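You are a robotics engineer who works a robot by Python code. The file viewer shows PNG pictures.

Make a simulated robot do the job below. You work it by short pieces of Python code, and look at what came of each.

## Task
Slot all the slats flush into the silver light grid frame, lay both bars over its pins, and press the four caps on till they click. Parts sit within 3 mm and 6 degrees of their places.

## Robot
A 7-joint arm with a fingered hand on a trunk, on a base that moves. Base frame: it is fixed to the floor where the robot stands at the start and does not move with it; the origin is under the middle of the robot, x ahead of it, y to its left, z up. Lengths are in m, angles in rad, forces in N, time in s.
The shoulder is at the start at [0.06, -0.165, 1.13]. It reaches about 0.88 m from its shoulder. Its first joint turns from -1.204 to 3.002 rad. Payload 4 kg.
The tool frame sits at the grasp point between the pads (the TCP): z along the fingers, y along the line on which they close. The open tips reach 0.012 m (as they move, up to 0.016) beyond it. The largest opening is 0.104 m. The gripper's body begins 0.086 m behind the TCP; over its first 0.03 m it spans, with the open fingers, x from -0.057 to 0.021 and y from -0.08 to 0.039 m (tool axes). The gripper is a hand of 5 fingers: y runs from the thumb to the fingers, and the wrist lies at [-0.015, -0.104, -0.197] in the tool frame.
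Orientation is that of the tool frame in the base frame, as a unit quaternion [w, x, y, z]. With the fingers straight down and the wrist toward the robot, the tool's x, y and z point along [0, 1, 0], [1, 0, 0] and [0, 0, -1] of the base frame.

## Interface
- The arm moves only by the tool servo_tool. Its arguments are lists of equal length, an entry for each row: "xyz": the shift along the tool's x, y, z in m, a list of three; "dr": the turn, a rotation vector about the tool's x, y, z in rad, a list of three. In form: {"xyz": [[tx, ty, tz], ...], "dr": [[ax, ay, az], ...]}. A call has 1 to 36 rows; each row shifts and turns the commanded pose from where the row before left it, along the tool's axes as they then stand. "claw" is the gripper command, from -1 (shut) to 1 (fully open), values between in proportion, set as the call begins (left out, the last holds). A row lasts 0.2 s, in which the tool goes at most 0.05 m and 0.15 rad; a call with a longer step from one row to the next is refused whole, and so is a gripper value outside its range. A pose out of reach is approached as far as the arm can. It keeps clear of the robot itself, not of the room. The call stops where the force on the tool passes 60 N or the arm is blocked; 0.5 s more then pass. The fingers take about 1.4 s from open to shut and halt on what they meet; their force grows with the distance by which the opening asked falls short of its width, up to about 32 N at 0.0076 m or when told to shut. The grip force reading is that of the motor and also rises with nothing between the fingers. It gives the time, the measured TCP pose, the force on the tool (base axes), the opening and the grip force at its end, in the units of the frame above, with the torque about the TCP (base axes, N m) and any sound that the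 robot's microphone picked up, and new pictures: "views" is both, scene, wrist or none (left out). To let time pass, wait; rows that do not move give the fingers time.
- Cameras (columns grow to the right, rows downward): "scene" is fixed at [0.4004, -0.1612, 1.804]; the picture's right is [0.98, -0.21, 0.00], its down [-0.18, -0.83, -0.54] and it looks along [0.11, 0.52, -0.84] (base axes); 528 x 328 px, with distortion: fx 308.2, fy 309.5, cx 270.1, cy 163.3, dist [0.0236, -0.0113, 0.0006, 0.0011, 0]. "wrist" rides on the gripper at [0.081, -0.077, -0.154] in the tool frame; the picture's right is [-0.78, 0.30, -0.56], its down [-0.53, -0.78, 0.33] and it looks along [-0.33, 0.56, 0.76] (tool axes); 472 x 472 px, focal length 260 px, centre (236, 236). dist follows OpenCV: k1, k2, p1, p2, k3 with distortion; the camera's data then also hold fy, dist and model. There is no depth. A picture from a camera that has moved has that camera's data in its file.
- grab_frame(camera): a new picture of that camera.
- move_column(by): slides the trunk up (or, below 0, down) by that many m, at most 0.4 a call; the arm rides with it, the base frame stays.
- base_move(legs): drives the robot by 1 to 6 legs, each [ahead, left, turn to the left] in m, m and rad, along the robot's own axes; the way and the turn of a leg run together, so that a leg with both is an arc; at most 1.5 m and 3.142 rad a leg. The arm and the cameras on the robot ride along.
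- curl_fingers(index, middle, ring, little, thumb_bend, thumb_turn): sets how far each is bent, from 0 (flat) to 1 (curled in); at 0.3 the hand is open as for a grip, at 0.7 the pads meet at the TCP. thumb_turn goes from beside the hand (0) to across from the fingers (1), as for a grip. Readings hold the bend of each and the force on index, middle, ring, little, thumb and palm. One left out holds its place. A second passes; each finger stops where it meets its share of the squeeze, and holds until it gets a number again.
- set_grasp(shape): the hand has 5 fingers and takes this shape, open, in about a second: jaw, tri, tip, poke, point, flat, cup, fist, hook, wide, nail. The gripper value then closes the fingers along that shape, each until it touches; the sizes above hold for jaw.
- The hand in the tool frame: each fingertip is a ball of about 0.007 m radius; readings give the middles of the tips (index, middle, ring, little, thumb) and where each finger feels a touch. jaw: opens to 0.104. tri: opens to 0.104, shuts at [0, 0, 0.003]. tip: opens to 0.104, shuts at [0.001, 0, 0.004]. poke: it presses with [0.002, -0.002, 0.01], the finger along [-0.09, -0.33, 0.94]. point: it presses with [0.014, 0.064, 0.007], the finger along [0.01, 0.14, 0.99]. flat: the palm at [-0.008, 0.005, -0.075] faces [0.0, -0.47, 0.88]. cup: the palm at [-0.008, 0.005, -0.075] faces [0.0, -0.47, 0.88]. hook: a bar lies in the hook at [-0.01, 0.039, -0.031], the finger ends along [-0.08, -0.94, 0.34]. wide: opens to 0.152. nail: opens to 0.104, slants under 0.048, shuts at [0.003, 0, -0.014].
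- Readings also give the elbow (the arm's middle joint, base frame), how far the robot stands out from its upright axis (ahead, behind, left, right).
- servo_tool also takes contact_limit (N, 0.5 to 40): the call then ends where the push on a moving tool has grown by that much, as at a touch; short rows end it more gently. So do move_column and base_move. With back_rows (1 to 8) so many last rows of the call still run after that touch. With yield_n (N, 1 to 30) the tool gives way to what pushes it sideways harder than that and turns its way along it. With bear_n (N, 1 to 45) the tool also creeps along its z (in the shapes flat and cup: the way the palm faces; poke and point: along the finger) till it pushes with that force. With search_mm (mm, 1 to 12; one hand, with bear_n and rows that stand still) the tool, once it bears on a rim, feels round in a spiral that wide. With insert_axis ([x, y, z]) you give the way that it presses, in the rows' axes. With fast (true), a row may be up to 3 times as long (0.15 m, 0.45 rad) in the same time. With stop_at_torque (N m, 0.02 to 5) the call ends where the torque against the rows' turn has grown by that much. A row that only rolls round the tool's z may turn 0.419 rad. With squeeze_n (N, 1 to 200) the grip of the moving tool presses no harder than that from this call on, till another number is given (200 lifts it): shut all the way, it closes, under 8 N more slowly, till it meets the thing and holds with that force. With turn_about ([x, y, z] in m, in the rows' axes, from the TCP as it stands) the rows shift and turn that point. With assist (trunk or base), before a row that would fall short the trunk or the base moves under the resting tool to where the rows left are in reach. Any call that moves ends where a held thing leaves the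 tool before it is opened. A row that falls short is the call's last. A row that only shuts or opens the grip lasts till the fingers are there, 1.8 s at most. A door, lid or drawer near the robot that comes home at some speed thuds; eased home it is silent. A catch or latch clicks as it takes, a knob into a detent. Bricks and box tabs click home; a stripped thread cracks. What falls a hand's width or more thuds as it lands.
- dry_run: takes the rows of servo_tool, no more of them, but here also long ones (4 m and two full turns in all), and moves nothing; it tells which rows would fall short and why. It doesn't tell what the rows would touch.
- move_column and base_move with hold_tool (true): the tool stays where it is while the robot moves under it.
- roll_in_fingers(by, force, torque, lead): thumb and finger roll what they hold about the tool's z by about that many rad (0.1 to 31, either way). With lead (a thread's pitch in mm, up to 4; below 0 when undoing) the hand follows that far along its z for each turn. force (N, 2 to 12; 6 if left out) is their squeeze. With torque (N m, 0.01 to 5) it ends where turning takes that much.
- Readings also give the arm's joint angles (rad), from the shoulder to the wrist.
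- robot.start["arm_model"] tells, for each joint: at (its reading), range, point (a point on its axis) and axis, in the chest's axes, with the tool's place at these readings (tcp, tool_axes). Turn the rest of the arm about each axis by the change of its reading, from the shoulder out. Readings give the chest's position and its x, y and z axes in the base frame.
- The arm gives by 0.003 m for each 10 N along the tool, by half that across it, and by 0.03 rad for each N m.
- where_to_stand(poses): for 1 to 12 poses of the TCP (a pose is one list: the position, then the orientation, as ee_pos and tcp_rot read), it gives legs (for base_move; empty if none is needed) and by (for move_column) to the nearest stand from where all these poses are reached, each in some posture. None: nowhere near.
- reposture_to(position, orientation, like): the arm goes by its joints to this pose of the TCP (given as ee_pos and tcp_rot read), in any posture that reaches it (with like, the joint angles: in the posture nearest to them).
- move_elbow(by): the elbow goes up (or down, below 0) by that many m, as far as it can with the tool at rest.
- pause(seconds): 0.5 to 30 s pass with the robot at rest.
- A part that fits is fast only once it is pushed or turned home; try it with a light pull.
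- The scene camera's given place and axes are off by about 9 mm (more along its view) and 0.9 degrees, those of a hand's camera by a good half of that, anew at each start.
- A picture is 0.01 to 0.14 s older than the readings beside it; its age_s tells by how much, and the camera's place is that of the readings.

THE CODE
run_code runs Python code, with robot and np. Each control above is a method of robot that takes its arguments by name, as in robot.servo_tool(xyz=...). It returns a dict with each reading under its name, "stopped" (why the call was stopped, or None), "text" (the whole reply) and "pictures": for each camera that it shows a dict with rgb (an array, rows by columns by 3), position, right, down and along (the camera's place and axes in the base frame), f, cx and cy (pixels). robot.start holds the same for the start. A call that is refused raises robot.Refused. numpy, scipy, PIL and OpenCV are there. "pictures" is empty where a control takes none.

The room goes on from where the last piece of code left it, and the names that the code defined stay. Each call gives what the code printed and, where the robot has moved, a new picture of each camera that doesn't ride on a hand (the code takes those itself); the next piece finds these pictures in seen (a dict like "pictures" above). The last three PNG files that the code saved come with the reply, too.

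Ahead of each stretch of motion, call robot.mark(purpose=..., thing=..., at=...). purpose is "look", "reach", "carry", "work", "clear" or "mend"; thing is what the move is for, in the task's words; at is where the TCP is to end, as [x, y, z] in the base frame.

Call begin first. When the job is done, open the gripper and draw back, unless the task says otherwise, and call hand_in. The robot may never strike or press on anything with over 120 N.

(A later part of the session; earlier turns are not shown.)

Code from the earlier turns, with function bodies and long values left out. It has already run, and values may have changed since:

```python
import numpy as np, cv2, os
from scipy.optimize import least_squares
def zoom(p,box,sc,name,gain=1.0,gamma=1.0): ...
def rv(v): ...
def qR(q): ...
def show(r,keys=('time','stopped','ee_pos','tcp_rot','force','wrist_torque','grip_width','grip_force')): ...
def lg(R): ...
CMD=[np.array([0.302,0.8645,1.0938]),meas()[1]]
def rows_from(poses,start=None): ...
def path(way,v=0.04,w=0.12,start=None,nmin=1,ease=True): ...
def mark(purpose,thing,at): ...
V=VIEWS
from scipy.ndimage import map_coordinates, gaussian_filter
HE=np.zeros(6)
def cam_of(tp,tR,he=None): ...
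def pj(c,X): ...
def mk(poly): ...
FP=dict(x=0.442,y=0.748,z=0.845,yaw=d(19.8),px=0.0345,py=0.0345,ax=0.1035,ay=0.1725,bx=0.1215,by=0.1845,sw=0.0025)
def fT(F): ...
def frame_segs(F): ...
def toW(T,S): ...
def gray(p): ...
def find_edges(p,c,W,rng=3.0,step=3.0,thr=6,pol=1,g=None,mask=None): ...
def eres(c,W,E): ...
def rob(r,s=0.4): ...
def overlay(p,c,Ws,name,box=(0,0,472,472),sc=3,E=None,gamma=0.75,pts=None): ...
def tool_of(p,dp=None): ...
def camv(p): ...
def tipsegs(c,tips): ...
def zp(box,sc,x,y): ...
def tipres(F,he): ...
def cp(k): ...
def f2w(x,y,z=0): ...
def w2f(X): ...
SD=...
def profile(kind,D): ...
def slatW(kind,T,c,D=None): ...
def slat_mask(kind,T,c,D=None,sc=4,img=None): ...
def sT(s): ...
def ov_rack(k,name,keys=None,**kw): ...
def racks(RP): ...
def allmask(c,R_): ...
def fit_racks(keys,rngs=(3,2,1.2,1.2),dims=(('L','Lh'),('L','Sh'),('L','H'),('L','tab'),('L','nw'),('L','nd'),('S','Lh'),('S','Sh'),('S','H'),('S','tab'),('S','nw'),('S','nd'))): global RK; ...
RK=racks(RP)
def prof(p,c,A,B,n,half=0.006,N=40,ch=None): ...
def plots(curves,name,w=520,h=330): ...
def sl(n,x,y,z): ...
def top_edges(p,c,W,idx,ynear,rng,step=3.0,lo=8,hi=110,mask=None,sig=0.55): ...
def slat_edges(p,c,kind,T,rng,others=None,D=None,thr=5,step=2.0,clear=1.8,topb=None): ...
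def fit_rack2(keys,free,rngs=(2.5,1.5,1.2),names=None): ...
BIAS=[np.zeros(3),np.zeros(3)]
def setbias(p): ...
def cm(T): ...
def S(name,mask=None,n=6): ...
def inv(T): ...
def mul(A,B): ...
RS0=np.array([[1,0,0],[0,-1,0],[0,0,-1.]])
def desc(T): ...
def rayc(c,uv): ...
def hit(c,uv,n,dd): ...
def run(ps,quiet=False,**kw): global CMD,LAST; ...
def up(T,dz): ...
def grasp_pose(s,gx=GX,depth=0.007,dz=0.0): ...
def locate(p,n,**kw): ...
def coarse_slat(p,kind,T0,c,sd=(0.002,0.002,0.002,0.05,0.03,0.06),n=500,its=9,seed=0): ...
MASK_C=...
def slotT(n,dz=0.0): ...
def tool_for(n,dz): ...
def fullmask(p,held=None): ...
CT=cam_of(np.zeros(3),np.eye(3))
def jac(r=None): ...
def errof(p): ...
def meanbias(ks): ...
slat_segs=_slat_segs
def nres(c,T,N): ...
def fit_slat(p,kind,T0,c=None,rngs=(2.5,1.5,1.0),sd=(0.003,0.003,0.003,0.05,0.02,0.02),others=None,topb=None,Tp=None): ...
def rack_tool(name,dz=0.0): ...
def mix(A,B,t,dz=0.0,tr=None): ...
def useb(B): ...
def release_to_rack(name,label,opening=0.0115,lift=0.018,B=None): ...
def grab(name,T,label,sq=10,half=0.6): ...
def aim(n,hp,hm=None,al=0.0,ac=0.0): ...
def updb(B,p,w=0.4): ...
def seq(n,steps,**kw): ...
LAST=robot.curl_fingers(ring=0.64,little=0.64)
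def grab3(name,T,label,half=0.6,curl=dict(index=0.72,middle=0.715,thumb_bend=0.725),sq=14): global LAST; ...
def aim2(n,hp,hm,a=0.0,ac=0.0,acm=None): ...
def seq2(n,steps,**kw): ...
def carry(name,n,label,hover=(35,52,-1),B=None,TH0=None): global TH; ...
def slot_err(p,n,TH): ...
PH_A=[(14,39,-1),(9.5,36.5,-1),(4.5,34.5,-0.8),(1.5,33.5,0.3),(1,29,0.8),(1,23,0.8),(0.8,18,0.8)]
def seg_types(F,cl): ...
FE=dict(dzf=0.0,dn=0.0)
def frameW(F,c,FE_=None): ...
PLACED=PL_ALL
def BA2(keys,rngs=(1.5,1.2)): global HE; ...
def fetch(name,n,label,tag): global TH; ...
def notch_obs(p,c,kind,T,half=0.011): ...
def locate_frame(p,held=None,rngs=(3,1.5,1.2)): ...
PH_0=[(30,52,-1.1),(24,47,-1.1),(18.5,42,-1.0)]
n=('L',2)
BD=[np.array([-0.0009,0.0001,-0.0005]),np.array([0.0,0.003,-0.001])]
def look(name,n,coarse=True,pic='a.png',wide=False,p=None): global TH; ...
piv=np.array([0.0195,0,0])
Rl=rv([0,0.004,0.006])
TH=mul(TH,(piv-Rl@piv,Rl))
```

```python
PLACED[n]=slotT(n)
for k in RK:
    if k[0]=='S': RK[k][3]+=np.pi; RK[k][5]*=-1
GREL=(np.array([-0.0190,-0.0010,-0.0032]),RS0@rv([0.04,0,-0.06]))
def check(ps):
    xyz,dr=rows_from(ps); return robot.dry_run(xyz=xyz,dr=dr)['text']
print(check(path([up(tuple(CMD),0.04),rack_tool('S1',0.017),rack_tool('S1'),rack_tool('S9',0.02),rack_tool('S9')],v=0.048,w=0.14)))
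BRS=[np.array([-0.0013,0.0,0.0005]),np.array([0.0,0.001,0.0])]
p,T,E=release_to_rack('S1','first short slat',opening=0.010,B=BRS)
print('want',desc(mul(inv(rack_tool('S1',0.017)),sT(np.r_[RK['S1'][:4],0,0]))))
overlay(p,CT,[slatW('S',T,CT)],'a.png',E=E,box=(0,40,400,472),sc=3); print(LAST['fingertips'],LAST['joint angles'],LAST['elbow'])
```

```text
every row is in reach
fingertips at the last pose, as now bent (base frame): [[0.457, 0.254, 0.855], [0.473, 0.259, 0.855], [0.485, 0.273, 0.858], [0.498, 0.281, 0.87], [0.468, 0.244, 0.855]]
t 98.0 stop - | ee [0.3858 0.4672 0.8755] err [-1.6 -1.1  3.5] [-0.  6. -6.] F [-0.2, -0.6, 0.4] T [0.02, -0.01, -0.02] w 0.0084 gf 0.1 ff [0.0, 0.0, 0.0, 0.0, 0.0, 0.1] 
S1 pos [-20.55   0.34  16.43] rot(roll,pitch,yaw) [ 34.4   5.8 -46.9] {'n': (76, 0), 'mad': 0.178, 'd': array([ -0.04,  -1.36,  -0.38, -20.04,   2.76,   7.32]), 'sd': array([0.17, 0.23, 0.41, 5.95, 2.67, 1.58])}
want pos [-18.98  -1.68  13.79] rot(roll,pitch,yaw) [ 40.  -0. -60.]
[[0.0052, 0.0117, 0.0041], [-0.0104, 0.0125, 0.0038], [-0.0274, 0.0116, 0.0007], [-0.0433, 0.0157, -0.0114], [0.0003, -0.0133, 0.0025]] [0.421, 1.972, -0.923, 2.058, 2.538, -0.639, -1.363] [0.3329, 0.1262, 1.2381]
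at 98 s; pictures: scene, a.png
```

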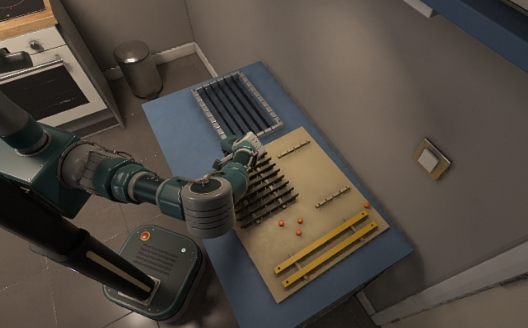

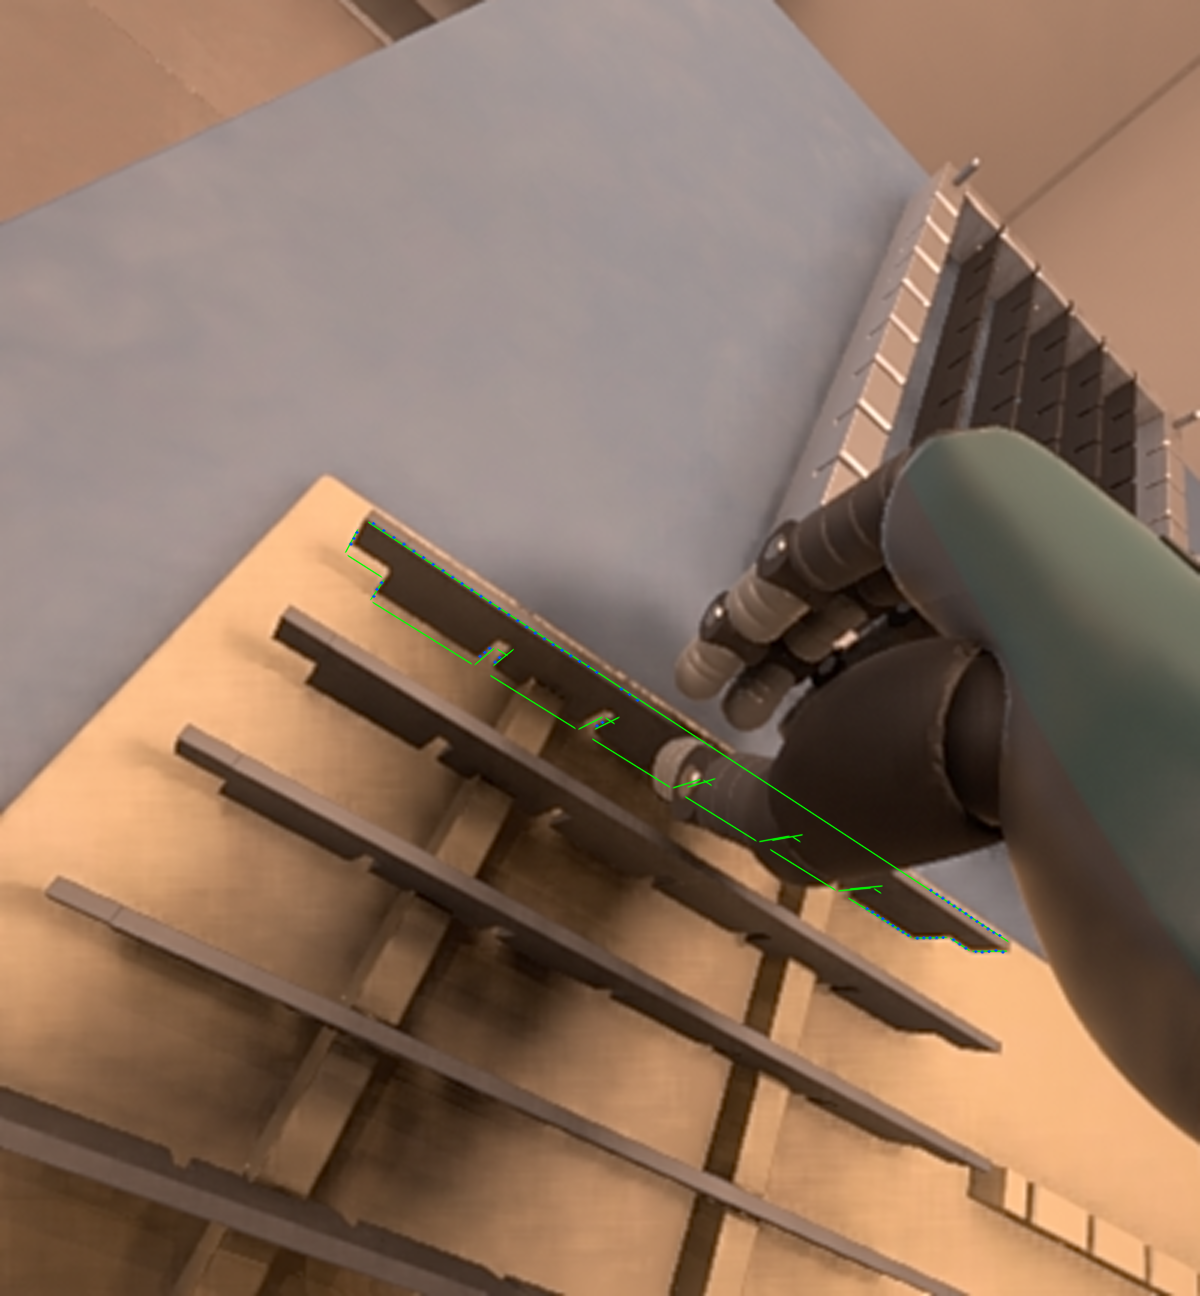

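```python
def locate(p,name):
    """rack slat in the tool frame, from it and its next neighbours together"""
    names=[m for m in RK if m[0]==name[0]][:3]; Tt=tool_of(p); T0=mul(inv(Tt),sT(RK[name]))
    rel={m:mul(inv(sT(RK[name])),sT(RK[m])) for m in RK if m[0]==name[0]}; best=None
    mkT=lambda x:(T0[0]+T0[1]@x[:3],T0[1]@rv(x[3:])); sd=np.array([0.002,0.002,0.002,0.005,0.004,0.004])
    Tc=coarse_slat(p,name[0],T0,CT,sd=(0.0015,0.0015,0.001,0.004,0.003,0.004))
    for x in (np.zeros(6),np.r_[(Tc[0]-T0[0])@T0[1],lg(T0[1].T@Tc[1])]):
        for rng in(3,1.8,1.1):
            T=mkT(x); M=None
            for m in rel: M=slat_mask(m[0],mul(T,rel[m]),CT,img=M)
            Es={m:slat_edges(p,CT,m[0],mul(T,rel[m]),rng,others=M) for m in names}
            f=lambda x:np.concatenate([rob(eres(CT,slatW(m[0],mul(mkT(x),rel[m]),CT),E),rng/4)/0.5 for m,E in Es.items()]+[x/sd])
            s=least_squares(f,x,x_scale=1e-3,max_nfev=20); x=s.x
        sc=(abs(s.fun)<0.5).sum()
        if best is None or sc>best[0]: best=(sc,x,np.concatenate(list(Es.values())))
    T=mkT(best[1]); Tn=mul(sT(RK[name]),inv(T)); p['dp']=np.r_[Tn[0]-p['prior'][0],lg(Tn[1]@p['prior'][1].T)]
    print(name,desc(T),'inliers',best[0],'dp',np.round(p['dp']*1e3,1),'bias',np.round(errof(p)*1e3,1)); return T,best[2]
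p=V['hS1']; T,E=locate(p,'S1')
overlay(p,camv(p),[slatW('S',sT(RK[m]),camv(p)) for m in RK],'a.png',E=E,box=(0,170,400,472),sc=4)
```

```text
S1 pos [-20.51   1.13  14.36] rot(roll,pitch,yaw) [ 52.1  -3.6 -56.1] inliers 311 dp [ 0.7 -1.9 -1.8  0.4 -6.7  1.7] bias [-1.6 -3.1  0.9  0.6 -2.2 -3.9]
at 98 s; pictures: a.png
```

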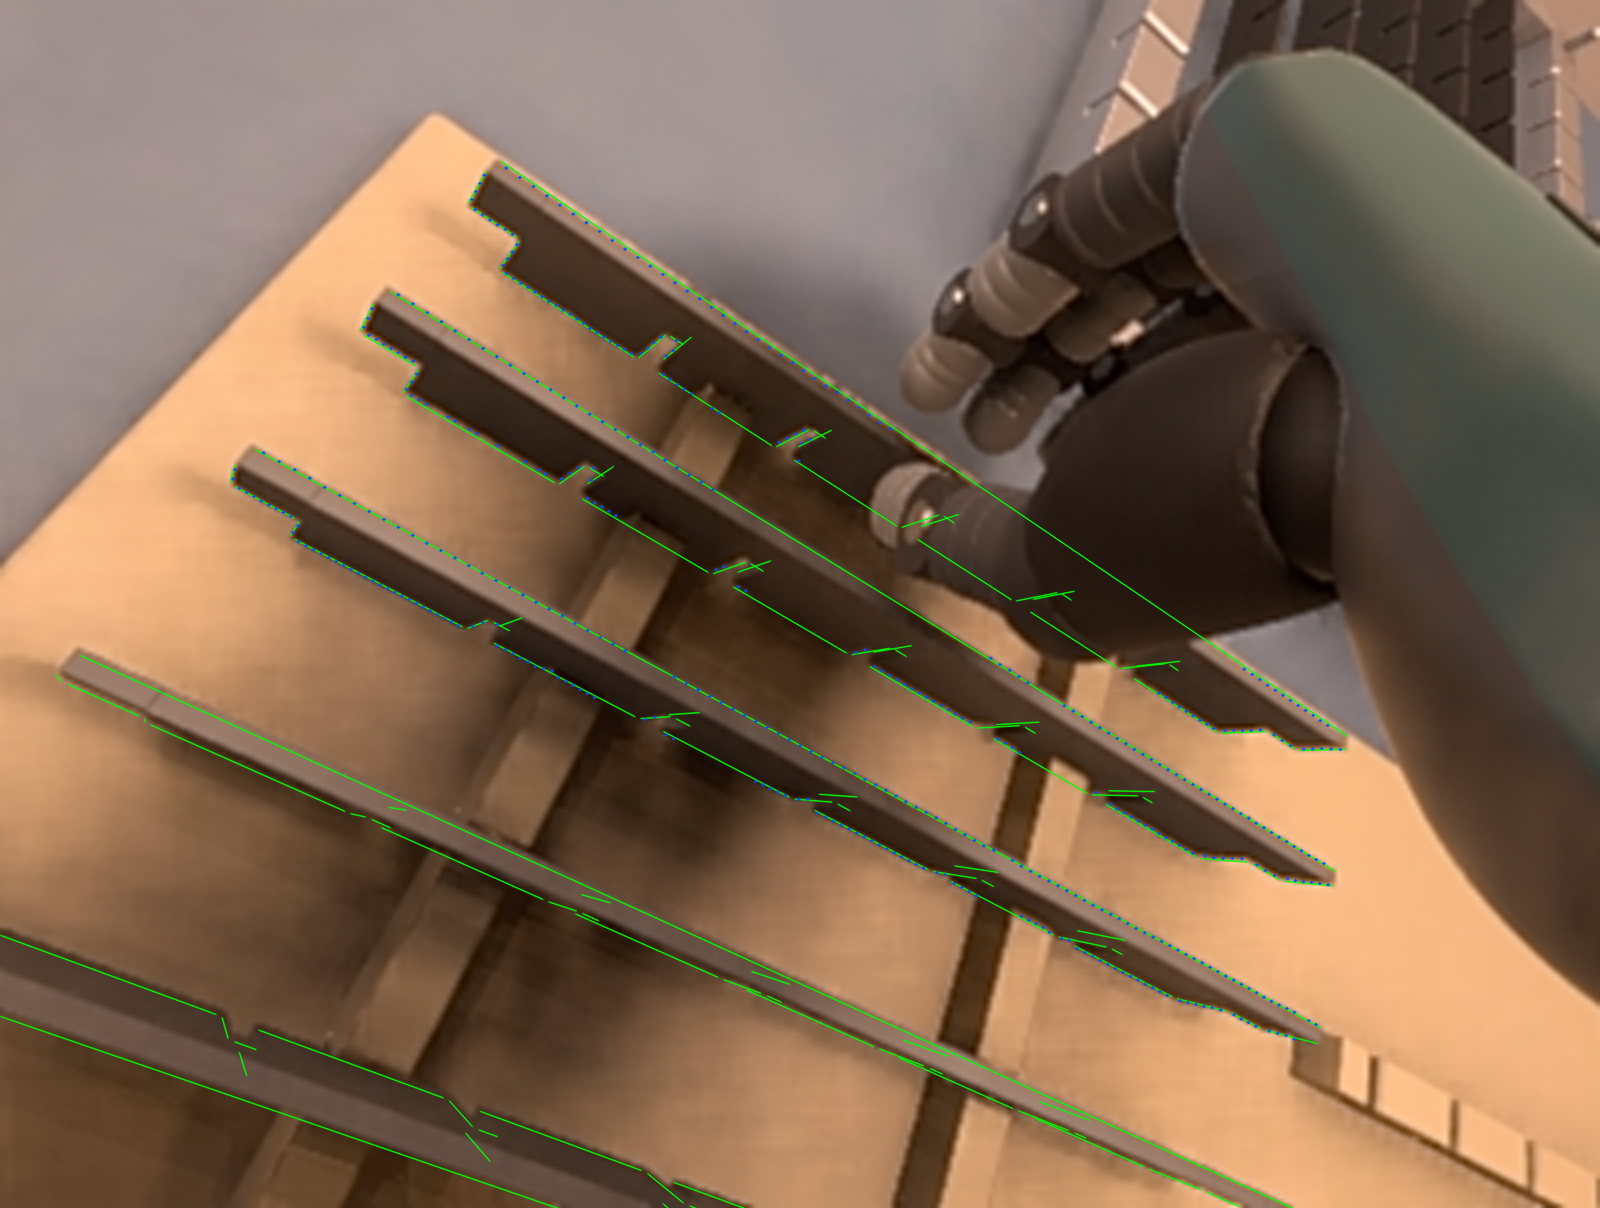

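```python
def grab3(name,T,label,half=0.5,curl=dict(index=0.72,middle=0.715,thumb_bend=0.725),sq=14):
    global LAST
    Tt=(T[0],T[1]@rv([-lg(GREL[1].T@T[1])[0],0,0]))
    D=mul(Tt,inv(GREL)); D=(D[0],rv(half*lg(D[1]))); G=mul(tuple(CMD),D)
    mark('reach',label,G[0]+BIAS[0])
    r=run([up(G,0.0125),up(G,0.006),G],contact_limit=6,squeeze_n=sq)
    if r['stopped']: return False
    LAST=robot.curl_fingers(**curl); show(LAST,('time','force','finger forces','fingertips')); return True
THN=(np.array([-0.0195,0.0003,-0.0038]),RS0@rv([0.06,0.0,-0.075]))
BFS=[np.array([-0.0015,-0.0015,0.0005]),np.array([0.0,0.001,-0.001])]
n=('S',-4)
if grab3('S1',T,'first short slat'):
    carry('S1',n,'first short slat',hover=(36,44,-0.4),B=BFS)
    p=look('s1a',n,wide=True); print(LAST['joint angles'])
```

```text
t 99.1 stop - | ee [0.3871 0.4708 0.8585] err [-0.6 -0.6  3.9] [ 0.  4. -6.] F [0.1, 0.2, -0.5] T [0.0, 0.0, 0.02] w 0.0084 gf 0.0 ff [0.0, 0.0, 0.0, 0.1, 0.0, 0.0] 
time 100.2 | force [0.8, -1.1, -0.1] | finger forces [5.5, 4.7, 0.0, 0.1, 10.8, 0.0] | fingertips [[0.0065, 0.0058, 0.0032], [-0.0101, 0.0052, 0.0027], [-0.0274, 0.0116, 0.0007], [-0.0433, 0.0157, -0.0114], [0.0005, -0.0073, 0.0023]]
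t 102.3 stop - | ee [0.4651 0.6065 0.8859] err [-0.3 -0.5 -0.6] [ 0.  8. -1.] F [0.1, -0.8, 0.5] T [0.01, 0.02, 0.0] w 0.0001 gf 11.4 ff [6.2, 4.9, 0.0, 0.0, 11.1, 0.0] 
s1a pos [-19.05  -0.39  -2.08] rot(roll,pitch,yaw) [ 53.   10.3 -82.1] n (103, 1) mad 0.075 sd [0.14 0.26 0.4  3.89 4.43 2.52] 
  frame {'n': 353, 'mad': 0.174, 'dp': array([ 1.5, -2.4,  0.1,  3.2,  1.3, -1.3]), 'slats': [(86, -0.07), (75, -0.02), (51, -0.07), (42, 0.0), (17, -0.09)]}
bias mm [ 0.7097 -3.002  -0.7215] mrad [ 3.9037  8.8461 -3.337 ]
  SLOT: +shoulder top -1.74 bottom -2.36, -shoulder bottom -2.17 | tabs across 1.56 3.70 | heights 32.52 41.30 | roll -13.7
[0.476, 1.26, -0.37, 1.641, 1.785, -1.19, -0.848]
at 102 s; pictures: scene, a.png
```

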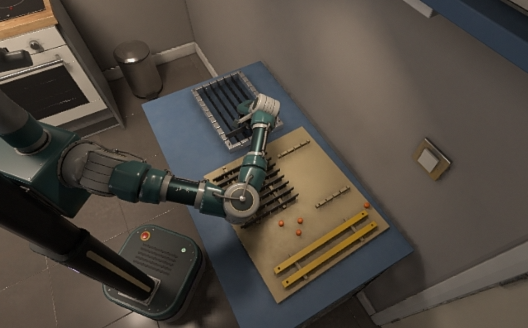

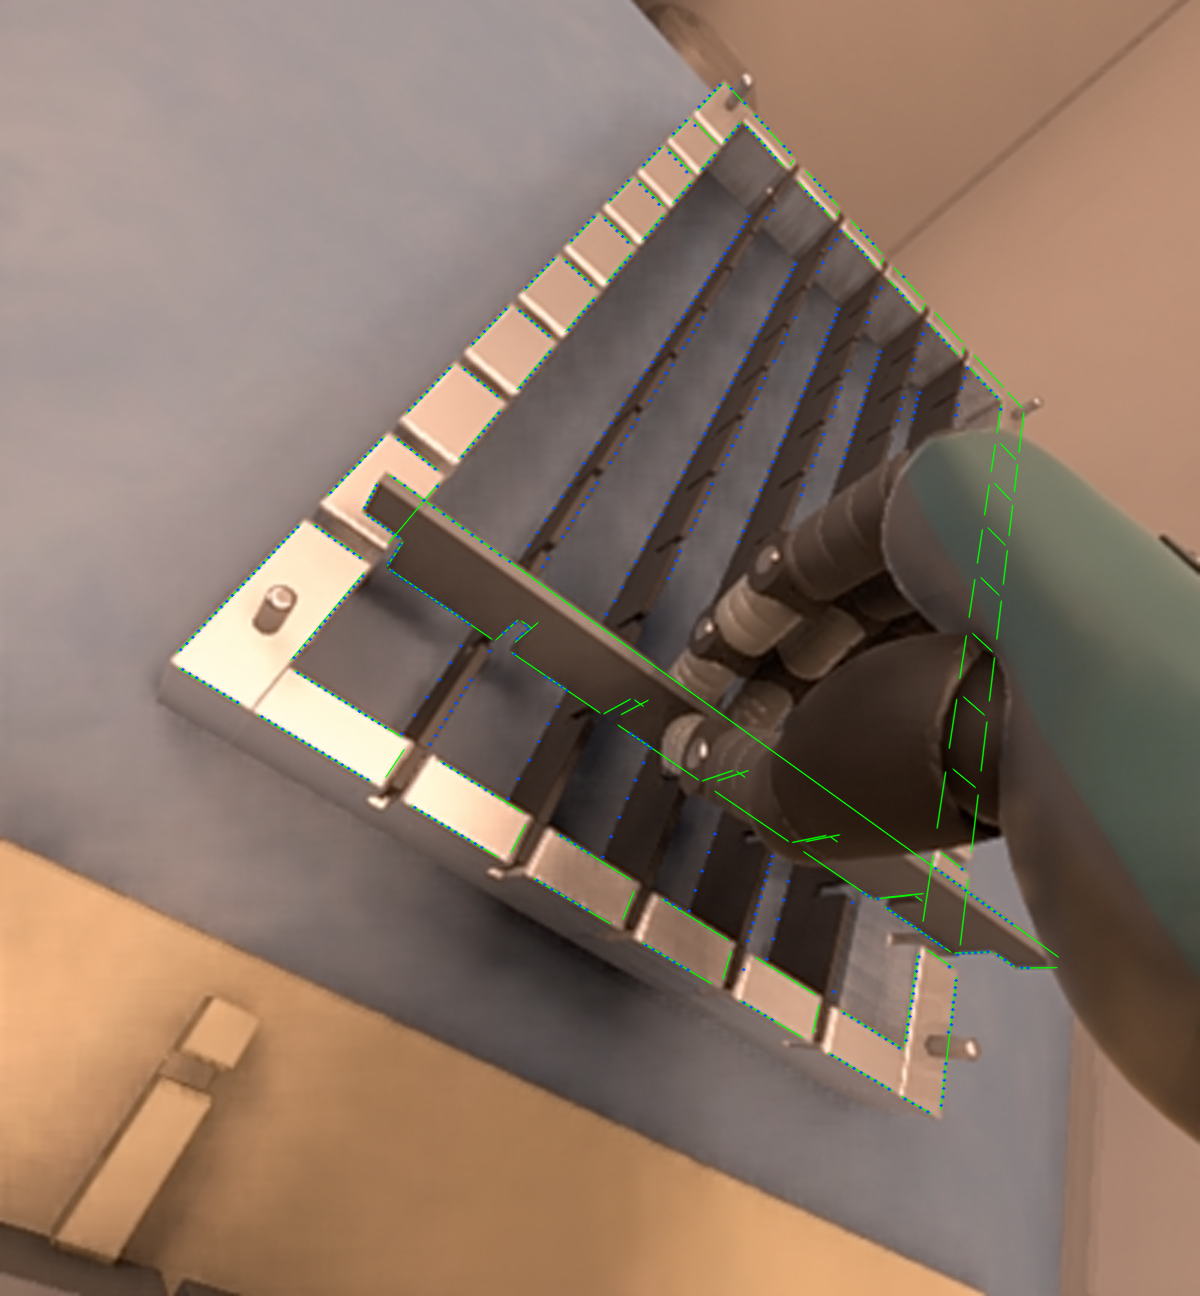

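```python
def BA3(keys,rngs=(1.5,1.2),fk_=('x','y','z','yaw')):
    global HE,CT,TH,THN,GREL
    nf=len(fk_); To=fT(FP); yo=FP['yaw']; CTo=CT
    for rng in rngs:
        Es={};FAC={}
        for k in keys:
            c=camv(V[k]); W,use=frameW(FP,c); E=find_edges(V[k],c,W,rng,mask=V[k]['fmask']); Es[k]=E[use[E[:,0].astype(int)]]
            _,fa,sl_,_=seg_types(FP,w2f(c[0])); FAC[k]=fa&~sl_
        x0=np.r_[[FP[n] for n in fk_],HE,np.concatenate([V[k]['dp'] for k in keys])]
        def f(x):
            F=dict(FP);F.update(zip(fk_,x[:nf])); he=x[nf:nf+6]; r=[he[:3]/0.004,he[3:]/0.007,tipres(F,he)*0.7]; T=fT(F); S0_=frame_segs(F)
            for j,k in enumerate(keys):
                dp=x[nf+6+6*j:nf+12+6*j]; c=cam_of(*tool_of(V[k],dp),he); S_=S0_.copy(); S_[FAC[k],:2,2]-=FE['dzf']
                r+=[dp[:3]/0.0006,dp[3:]/0.0014,rob(eres(c,toW(T,S_),Es[k]),rng/4)/0.6]
            return np.concatenate(r)
        s=least_squares(f,x0,x_scale=1e-3,max_nfev=10); x=s.x
        FP.update(zip(fk_,x[:nf])); HE=x[nf:nf+6]
        for j,k in enumerate(keys): V[k]['dp']=x[nf+6+6*j:nf+12+6*j]
    print({n:round(float(FP[n])*1e3,2) for n in fk_},'HE',HE*1e3)
    for k in keys:
        c=camv(V[k]); W,_=frameW(FP,c); r=eres(c,W,Es[k]); print(k,len(r),'mad %.2f'%np.median(abs(r)),np.round(V[k]['dp']*1e3,1))
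    Tn=fT(FP); CT=cam_of(np.zeros(3),np.eye(3)); D=mul(CT,inv(CTo)); print('shift of held things',mul(D,TH)[0]-TH[0])
    TH=mul(D,TH); THN=mul(D,THN); GREL=mul(D,GREL)
    for k in RK: RK[k][:3]=Tn[0]+Tn[1]@((RK[k][:3]-To[0])@To[1]); RK[k][3]+=FP['yaw']-yo
    for m in PLACED: PLACED[m]=slotT(m)
SAVE=(HE.copy(),dict(FP),{k:v.copy() for k,v in RK.items()},TH,THN,GREL)
BA3(['w2','w3','w4','p5c','p5h','p4a','p4e','p3a','p3c','p2a','p2b','p1a','p1b','s1a'])
zoom(V['s1a'],(100,180,370,380),5,'a.png',gamma=0.7);
```

```text
{'x': 434.16, 'y': 742.22, 'z': 853.79, 'yaw': 343.83} HE [ 1.5028 -2.6352 -4.3464 11.4759  2.6749  6.1253]
w2 234 mad 0.24 [-0.   0.5 -0.3  0.7 -0.2 -0.5]
w3 392 mad 0.16 [ 0.6  0.2  0.6 -0.  -0.6 -1.7]
w4 347 mad 0.08 [ 0.1 -0.   0.5 -0.4  0.2  0.4]
p5c 433 mad 0.13 [-0.4 -0.6  0.  -0.1 -0.6 -0.2]
p5h 469 mad 0.10 [-0.5 -0.2  0.2  0.3  0.5 -0.8]
p4a 402 mad 0.14 [ 0.2  0.3  0.1 -0.4  0.6  0.1]
p4e 432 mad 0.12 [-0.7 -0.1  0.4 -0.8  1.5 -0.1]
p3a 295 mad 0.11 [-0.1 -0.5  0.   0.6  0.6 -0.1]
p3c 291 mad 0.09 [ 0.1 -0.1  0.2 -0.7  1.5  1.5]
p2a 149 mad 0.06 [ 0.2 -0.3 -0.9 -0.7 -0.2  0.4]
p2b 167 mad 0.04 [-0.1 -0.1 -0.6  0.  -0.3  0.7]
p1a 122 mad 0.06 [-0.2  0.9 -0.2  0.3  0.1  0.2]
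p1b 160 mad 0.06 [ 0.3  0.3 -0.3  0.3 -0.3  0.3]
s1a 292 mad 0.17 [ 0.4 -0.4  0.4  1.8  1.3 -0.7]
shift of held things [ 0.0011 -0.0012 -0.002 ]
at 102 s; pictures: a.png
```

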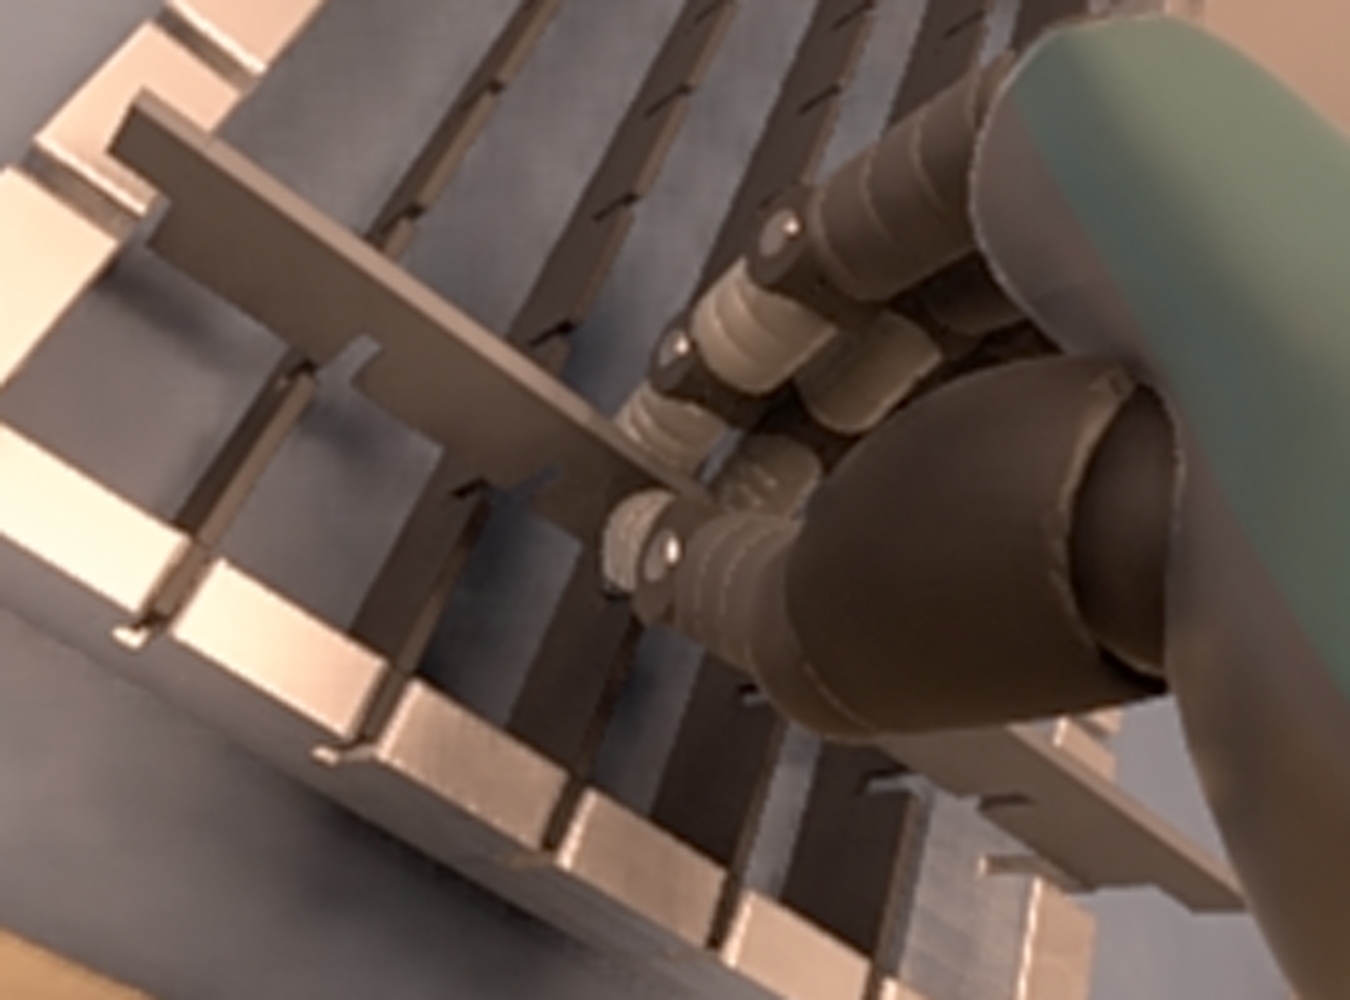

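```python
def find_edges_rgb(p,c,W,rng,step=2.0,thr=5,mask=None,pols=None):
    rgb=p['rgb']; mask=p['mask'] if mask is None else mask; out=[]; offs=np.arange(-rng-1,rng+1.01,0.25)
    for i,(a,b,n) in enumerate(W):
        A,B,N=pj(c,[a,b,(a+b)/2+n*0.001]); L=np.linalg.norm(B-A)
        if L<2 or L>900: continue
        tv=(B-A)/L; nv=np.array([-tv[1],tv[0]])
        if (N-A)@nv<0: nv=-nv
        k=max(1,int(L/step)); ts=(np.arange(k)+.5)/k; Q=pj(c,a+ts[:,None]*(b-a))
        ok=(Q.min(1)>rng+2)&(Q.max(1)<469-rng); ok[ok]=~mask[Q[ok,1].astype(int),Q[ok,0].astype(int)]
        if not ok.any(): continue
        pts=Q[ok][:,None,None,:]+offs[None,:,None,None]*nv+np.array([-1,0,1])[None,None,:,None]*tv
        v=np.stack([map_coordinates(rgb[...,ch],[pts[...,1],pts[...,0]],order=1).mean(2) for ch in range(3)],-1)
        dv=(v[:,8:]-v[:,:-8])/2; G=np.sqrt((dv**2).mean(-1))
        if pols is not None and pols[i]: G=G*(dv.mean(-1)*pols[i]>0)
        for t,q,gr in zip(ts[ok],Q[ok],G):
            pk=[j for j in range(1,len(gr)-1) if gr[j]>=gr[j-1] and gr[j]>gr[j+1] and gr[j]>thr and gr[j]>0.3*gr.max()]
            if not pk: continue
            j=max(pk,key=lambda j:gr[j]**0.5*np.exp(-(offs[4+j]/rng)**2))
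            lo,hi=max(0,j-3),min(len(gr),j+4); wv=np.clip(gr[lo:hi]-0.6*gr[j],0,None)
            out.append((i,t,*(q+(wv*offs[4:-4][lo:hi]).sum()/wv.sum()*nv)))
    return np.array(out).reshape(-1,4)
CZ=[0.0]
def segsS(cl):
    D=SD['S']; S_=slat_segs('S',D,cl); y=np.sign(cl[1])*D['t']/2
    return np.r_[S_,[[(D['Lh']-0.001,y,-CZ[0]),(-D['Lh']+0.001,y,-CZ[0]),(0,0,1)]]]
def WS(T,c): return toW(T,segsS((c[0]-T[0])@T[1]))
def edgesS(p,c,T,rng):
    W=WS(T,c); pols=np.zeros(len(W)); pols[-1]=1
    E=find_edges_rgb(p,c,W,rng,pols=pols,thr=4); M=slat_mask('S',T,c); i=E[:,0].astype(int)
    X=W[i,0]+E[:,1:2]*(W[i,1]-W[i,0]); q=pj(c,X); t=pj(c,W[i,1])-pj(c,W[i,0]); t/=np.linalg.norm(t,axis=1,keepdims=True)
    nv=np.c_[-t[:,1],t[:,0]]; nv*=np.sign(((pj(c,X+0.001*W[i,2])-q)*nv).sum(1))[:,None]; ok=np.ones(len(E),bool)
    for o in(0.7,1.8):
        u=np.round((q+o*nv+.5)*4-.5).astype(int).clip(0,472*4-1); ok&=M[u[:,1],u[:,0]]==0
    return E[ok|(i==len(W)-1)]
def fitS(p,T0,c,rngs=(2.2,1.4,1.0),sd=(0.002,0.002,0.002,0.03,0.02,0.02)):
    x=np.zeros(6); mkT=lambda x:(T0[0]+T0[1]@x[:3],T0[1]@rv(x[3:]))
    for rng in rngs:
        E=edgesS(p,c,mkT(x),rng); N=notch_obs(p,c,'S',mkT(x))
        f=lambda x:np.r_[rob(eres(c,WS(mkT(x),c),E),rng/4)/0.4,rob(nres(c,mkT(x),N),0.5)/0.25,x/np.array(sd)]
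        s=least_squares(f,x,x_scale=1e-3,max_nfev=30); x=s.x
    e=eres(c,WS(mkT(x),c),E); W=segsS((c[0]-mkT(x)[0])@mkT(x)[1]); i=E[:,0].astype(int)
    return mkT(x),E,dict(n=(len(E),len(N)),mad=round(float(np.median(abs(e))),3),sd=np.round(np.sqrt(np.diag(np.linalg.inv(s.jac.T@s.jac)))*1e3,2),crease=round(float(np.median(e[i==len(W)-1])),2) if (i==len(W)-1).any() else None,score=float((np.where(abs(W[i,2,0])>0.5,2.5,1)*(abs(e)<0.3)).sum()))
def coarseS(p,T0,c,sd,n=400,its=8,seed=0):
    rs=np.random.RandomState(seed); Sg=segsS((c[0]-T0[0])@T0[1]); X=[];N=[];cr=[]
    for j,(a,b,nn) in enumerate(Sg):
        L=np.linalg.norm(b-a); k=max(2,int(L/(0.004 if abs(nn[2])>0.5 else 0.002)))
        for t in (np.arange(k)+.5)/k: X.append(a+t*(b-a)); N.append(nn); cr.append(j==len(Sg)-1)
    X=np.array(X);N=np.array(N)*np.array([1,1,2]);cr=np.array(cr); g=np.log(gray(p)+15); mu=np.zeros(6); C=np.diag(np.array(sd)**2)
    for it in range(its):
        gb=gaussian_filter(g,max(0.5,1.6*0.75**it)); e=max(0.0009,0.002*0.75**it); xs=rs.multivariate_normal(mu,C,n); xs[0]=mu; sc=[]
        for x in xs:
            R=T0[1]@rv(x[3:]); o=T0[0]+T0[1]@x[:3]; qi=pj(c,(X-e*N)@R.T+o); qo=pj(c,(X+e*N)@R.T+o)
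            ok=(qi.min(1)>1)&(qi.max(1)<470); u=qi[ok].astype(int); ok[ok]=~p['mask'][u[:,1],u[:,0]]
            dv=map_coordinates(gb,qo[ok].T[::-1],order=1)-map_coordinates(gb,qi[ok].T[::-1],order=1)
            sc.append(np.where(cr[ok],1.5*np.clip(dv,-0.3,0.4),np.clip(np.maximum(dv,-0.6*dv),0,0.4)).sum())
        b=xs[np.argsort(sc)[::-1][:n//12]]; C=0.75*np.cov(b.T)+0.15*C+0.3*np.outer(b.mean(0)-mu,b.mean(0)-mu); mu=b.mean(0)
    return T0[0]+T0[1]@mu[:3],T0[1]@rv(mu[3:])
p=V['hS1']; p['dp']=np.zeros(6); T,E=locate(p,'S1')
for m in('S2','S3'):
    T0=mul(inv(tool_of(p)),sT(RK[m])); Ta,_,ia=fit_slat(p,'S',T0,c=CT); Tb,_,ib=fitS(p,Ta,CT); print(m,desc(Ta),'\n  ',desc(Tb),ib)
def lookS(name,n,wide=False,pic='a.png',p=None):
    global TH
    p=p or S(name,MASK_C); sd=(0.0006,0.0006,0.0007,0.03 if wide else 0.012,0.015,0.025 if wide else 0.012)
    res=[fitS(p,T0,CT) for T0 in [TH]+[coarseS(p,TH,CT,sd,seed=s) for s in(0,1)]]
    TH,E,info=max(res,key=lambda r:r[2]['score']); p['TH']=TH
    fi=locate_frame(p,('S',TH)); print(name,desc(TH),info,[r[2]['score'] for r in res],'\n  frame',fi); setbias(p); slot_err(p,n,TH)
    if pic:
        c=camv(p); W,use=frameW(FP,c); overlay(p,c,[WS(mul(tool_of(p),TH),c),W[use]],pic,E=np.r_[E,p['E']],box=(40,110,380,430),sc=4)
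    return p
p=lookS('s1a',n,p=V['s1a'])
```

```text
Traceback (most recent call last):
  File "code74", line 59, in <module>
    p=V['hS1']; p['dp']=np.zeros(6); T,E=locate(p,'S1')
                                         ~~~~~~^^^^^^^^
  File "code71", line 4, in locate
    names=[m for m in RK if m[0]==name[0]][:3]; Tt=tool_of(p); T0=mul(inv(Tt),sT(RK[name]))
                                                                                 ~~^^^^^^
KeyError: 'S1'
at 102 s; pictures: none, as the robot has not moved
```

```python
p=V['hS1']; p['dp']=np.zeros(6); T,E=locate(p,'S2')
for m in('S2','S3'):
    T0=mul(inv(tool_of(p)),sT(RK[m])); Ta,_,ia=fit_slat(p,'S',T0,c=CT); Tb,_,ib=fitS(p,Ta,CT); print(m,desc(Ta),'\n  ',desc(Tb),ib)
def lookS(name,n,wide=False,pic='a.png',p=None):
    global TH
    p=p or S(name,MASK_C); sd=(0.0006,0.0006,0.0007,0.03 if wide else 0.012,0.015,0.025 if wide else 0.012)
    res=[fitS(p,T0,CT) for T0 in [TH]+[coarseS(p,TH,CT,sd,seed=s) for s in(0,1)]]
    TH,E,info=max(res,key=lambda r:r[2]['score']); p['TH']=TH
    fi=locate_frame(p,('S',TH)); print(name,desc(TH),info,[r[2]['score'] for r in res],'\n  frame',fi); setbias(p); slot_err(p,n,TH)
    if pic:
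        c=camv(p); W,use=frameW(FP,c); overlay(p,c,[WS(mul(tool_of(p),TH),c),W[use]],pic,E=np.r_[E,p['E']],box=(40,110,380,430),sc=4)
    return p
p=lookS('s1a',n,p=V['s1a'])
```

```text
S2 pos [-17.74 -28.94  12.18] rot(roll,pitch,yaw) [ 59.2   0.3 -56.4] inliers 382 dp [-0.3 -0.4 -0.3  5.4 -0.4  2.6] bias [-2.6 -1.6  2.4  5.6  4.1 -3. ]
S2 pos [-17.68 -28.91  11.9 ] rot(roll,pitch,yaw) [ 34.3   2.4 -58.6] 
   pos [-17.72 -28.89  11.77] rot(roll,pitch,yaw) [ 35.6  -1.2 -57.4] {'n': (342, 2), 'mad': 0.221, 'sd': array([0.14, 0.17, 0.47, 2.16, 5.24, 1.78]), 'crease': 0.21, 'score': 280.5}
S3 pos [-16.05 -57.9    9.78] rot(roll,pitch,yaw) [ 37.9  -0.6 -58.1] 
   pos [-16.53 -58.28   7.55] rot(roll,pitch,yaw) [ 33.7 -23.2 -54.2] {'n': (407, 2), 'mad': 0.186, 'sd': array([0.22, 0.17, 0.86, 1.84, 8.63, 1.6 ]), 'crease': 0.16, 'score': 314.5}
s1a pos [-17.94  -1.69  -4.25] rot(roll,pitch,yaw) [ 50.1   9.3 -80.8] {'n': (224, 1), 'mad': 0.129, 'sd': array([0.13, 0.27, 0.44, 3.05, 4.31, 2.45]), 'crease': 0.12, 'score': 185.0} [185.0, 184.0, 184.0] 
  frame {'n': 356, 'mad': 0.173, 'dp': array([ 0.4, -0.4,  0.4,  2.3,  1. , -1.4]), 'slats': [(86, -0.07), (74, -0.01), (51, -0.06), (41, 0.01), (18, -0.08)]}
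bias mm [-0.3931 -1.0143 -0.364 ] mrad [ 2.9332  8.5329 -3.4701]
  SLOT: +shoulder top -1.73 bottom -2.33, -shoulder bottom -2.16 | tabs across 1.77 3.71 | heights 32.80 41.35 | roll -15.6
at 102 s; pictures: a.png
```

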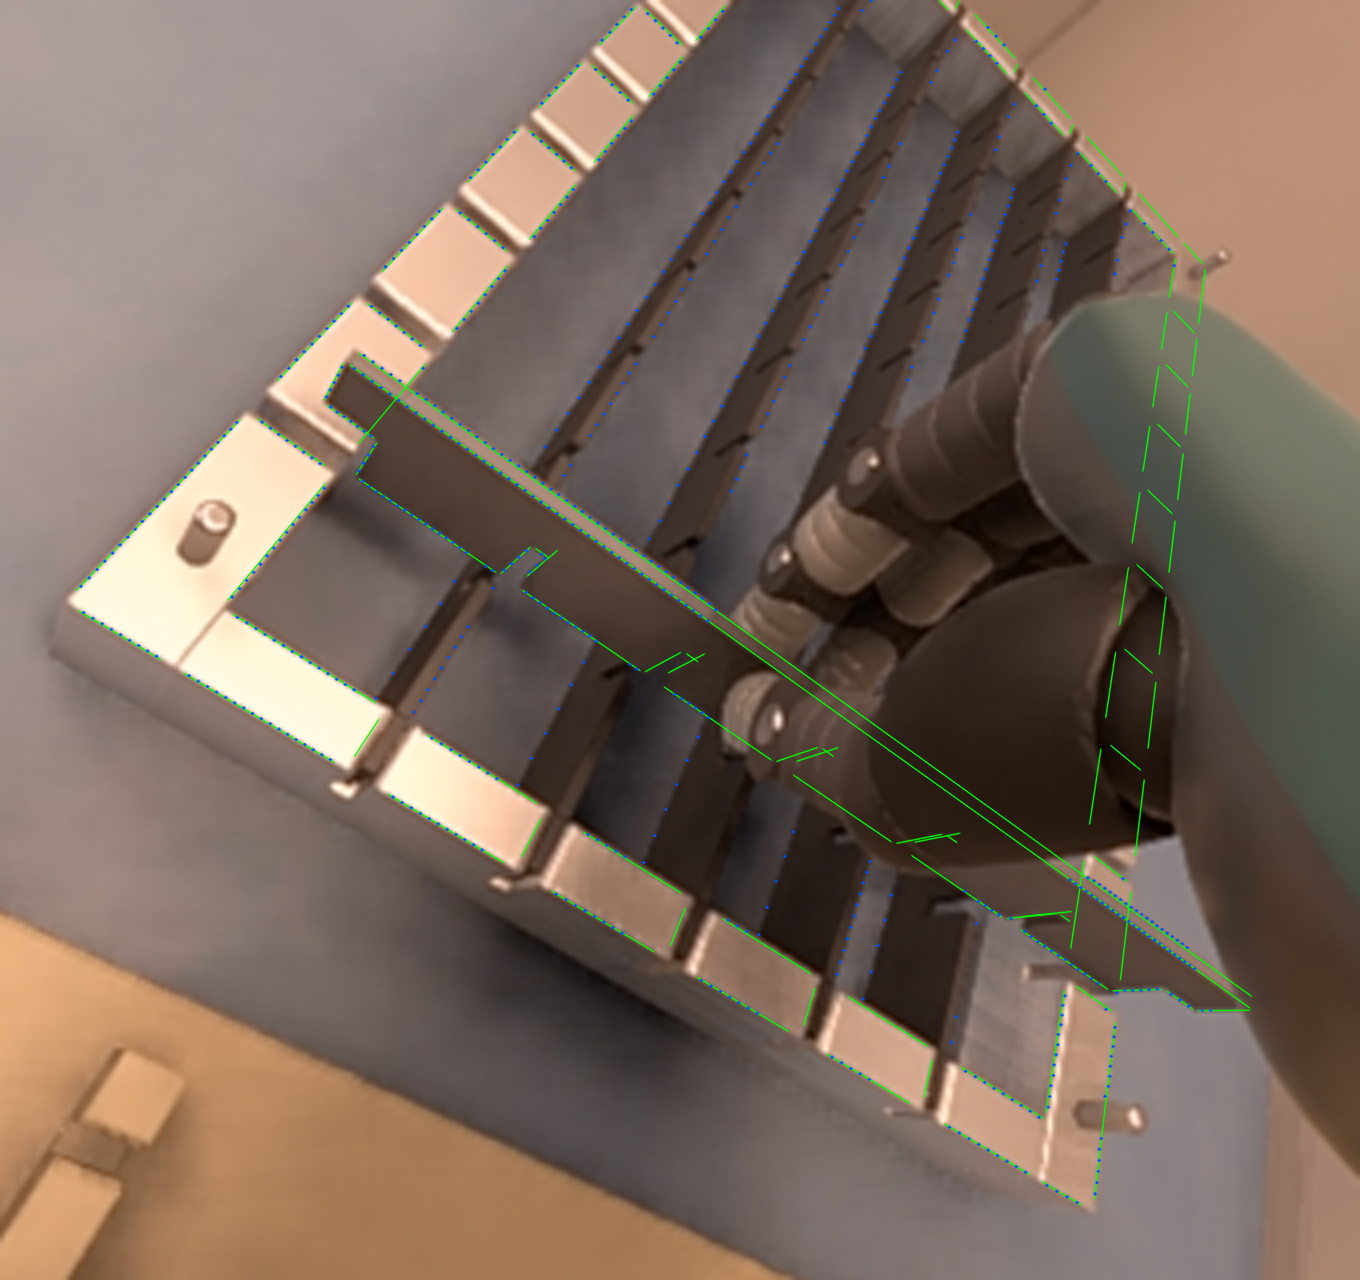

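```python
for cz in(0.0004,-0.0004):
    CZ[0]=cz; print(cz,fitS(V['s1a'],TH,CT)[2], fitS(V['hS1'],mul(inv(tool_of(V['hS1'])),sT(RK['S2'])),CT)[2])
CZ[0]=0.0004
p=lookS('s1a',n,p=V['s1a'],pic=None)
e=0.7*errof(p)+0.3*np.array([-0.0012,-0.0005,0,0,0.004,-0.002]); BFS=[e[:3],e[3:]]; useb(BFS)
r=seq2(n,[(33,40,-0.2),(29,36,-0.2),(24,31,-0.2),(18.5,25.5,-0.3)],contact_limit=5)
p=lookS('s1b',n)
```

```text
0.0004 {'n': (224, 1), 'mad': 0.122, 'sd': array([0.13, 0.27, 0.42, 3.08, 4.11, 2.39]), 'crease': 0.12, 'score': 223.5} {'n': (342, 2), 'mad': 0.183, 'sd': array([0.13, 0.18, 0.45, 2.12, 4.91, 1.78]), 'crease': 0.19, 'score': 319.0}
-0.0004 {'n': (208, 1), 'mad': 0.098, 'sd': array([0.13, 0.27, 0.44, 2.97, 4.36, 2.45]), 'crease': 0.07, 'score': 180.5} {'n': (343, 3), 'mad': 0.222, 'sd': array([0.15, 0.2 , 0.51, 2.21, 5.75, 2.  ]), 'crease': 0.16, 'score': 224.5}
s1a pos [-17.95  -1.54  -4.42] rot(roll,pitch,yaw) [ 58.    8.7 -80.6] {'n': (224, 1), 'mad': 0.122, 'sd': array([0.13, 0.27, 0.42, 3.08, 4.11, 2.39]), 'crease': 0.12, 'score': 223.5} [223.5, 223.5, 223.5] 
  frame {'n': 356, 'mad': 0.173, 'dp': array([ 0.4, -0.4,  0.4,  2.3,  1. , -1.4]), 'slats': [(86, -0.07), (73, -0.01), (51, -0.06), (41, 0.01), (18, -0.08)]}
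bias mm [-0.3934 -1.0143 -0.3646] mrad [ 2.9347  8.5339 -3.4708]
  SLOT: +shoulder top -1.71 bottom -2.31, -shoulder bottom -2.14 | tabs across 1.79 3.67 | heights 33.01 41.49 | roll -7.7
t 103.5 stop - | ee [0.4633 0.6082 0.8733] err [-0.2 -0.7  2.1] [ 3.  3. -3.] F [0.0, 0.2, 0.0] T [0.01, 0.0, -0.01] w 0.0001 gf 11.2 ff [6.2, 4.9, 0.1, 0.0, 11.1, 0.1] 
s1b pos [-18.02  -1.56  -4.39] rot(roll,pitch,yaw) [ 55.6   7.6 -80.4] {'n': (202, 1), 'mad': 0.111, 'sd': array([0.1 , 0.22, 0.35, 2.98, 3.53, 2.06]), 'crease': 0.08, 'score': 205.5} [205.5, 202.5, 204.5] 
  frame {'n': 373, 'mad': 0.192, 'dp': array([-0.2,  0.1, -0.5,  1.9,  1.4,  0.3]), 'slats': [(86, -0.09), (79, -0.02), (45, -0.06), (33, -0.07), (25, -0.27)]}
bias mm [-0.9788 -1.1306  0.9536] mrad [ 4.07    5.2125 -2.3756]
  SLOT: +shoulder top 0.03 bottom -0.48, -shoulder bottom -0.37 | tabs across 0.18 0.01 | heights 19.60 26.88 | roll -3.6
at 103 s; pictures: scene, a.png
```

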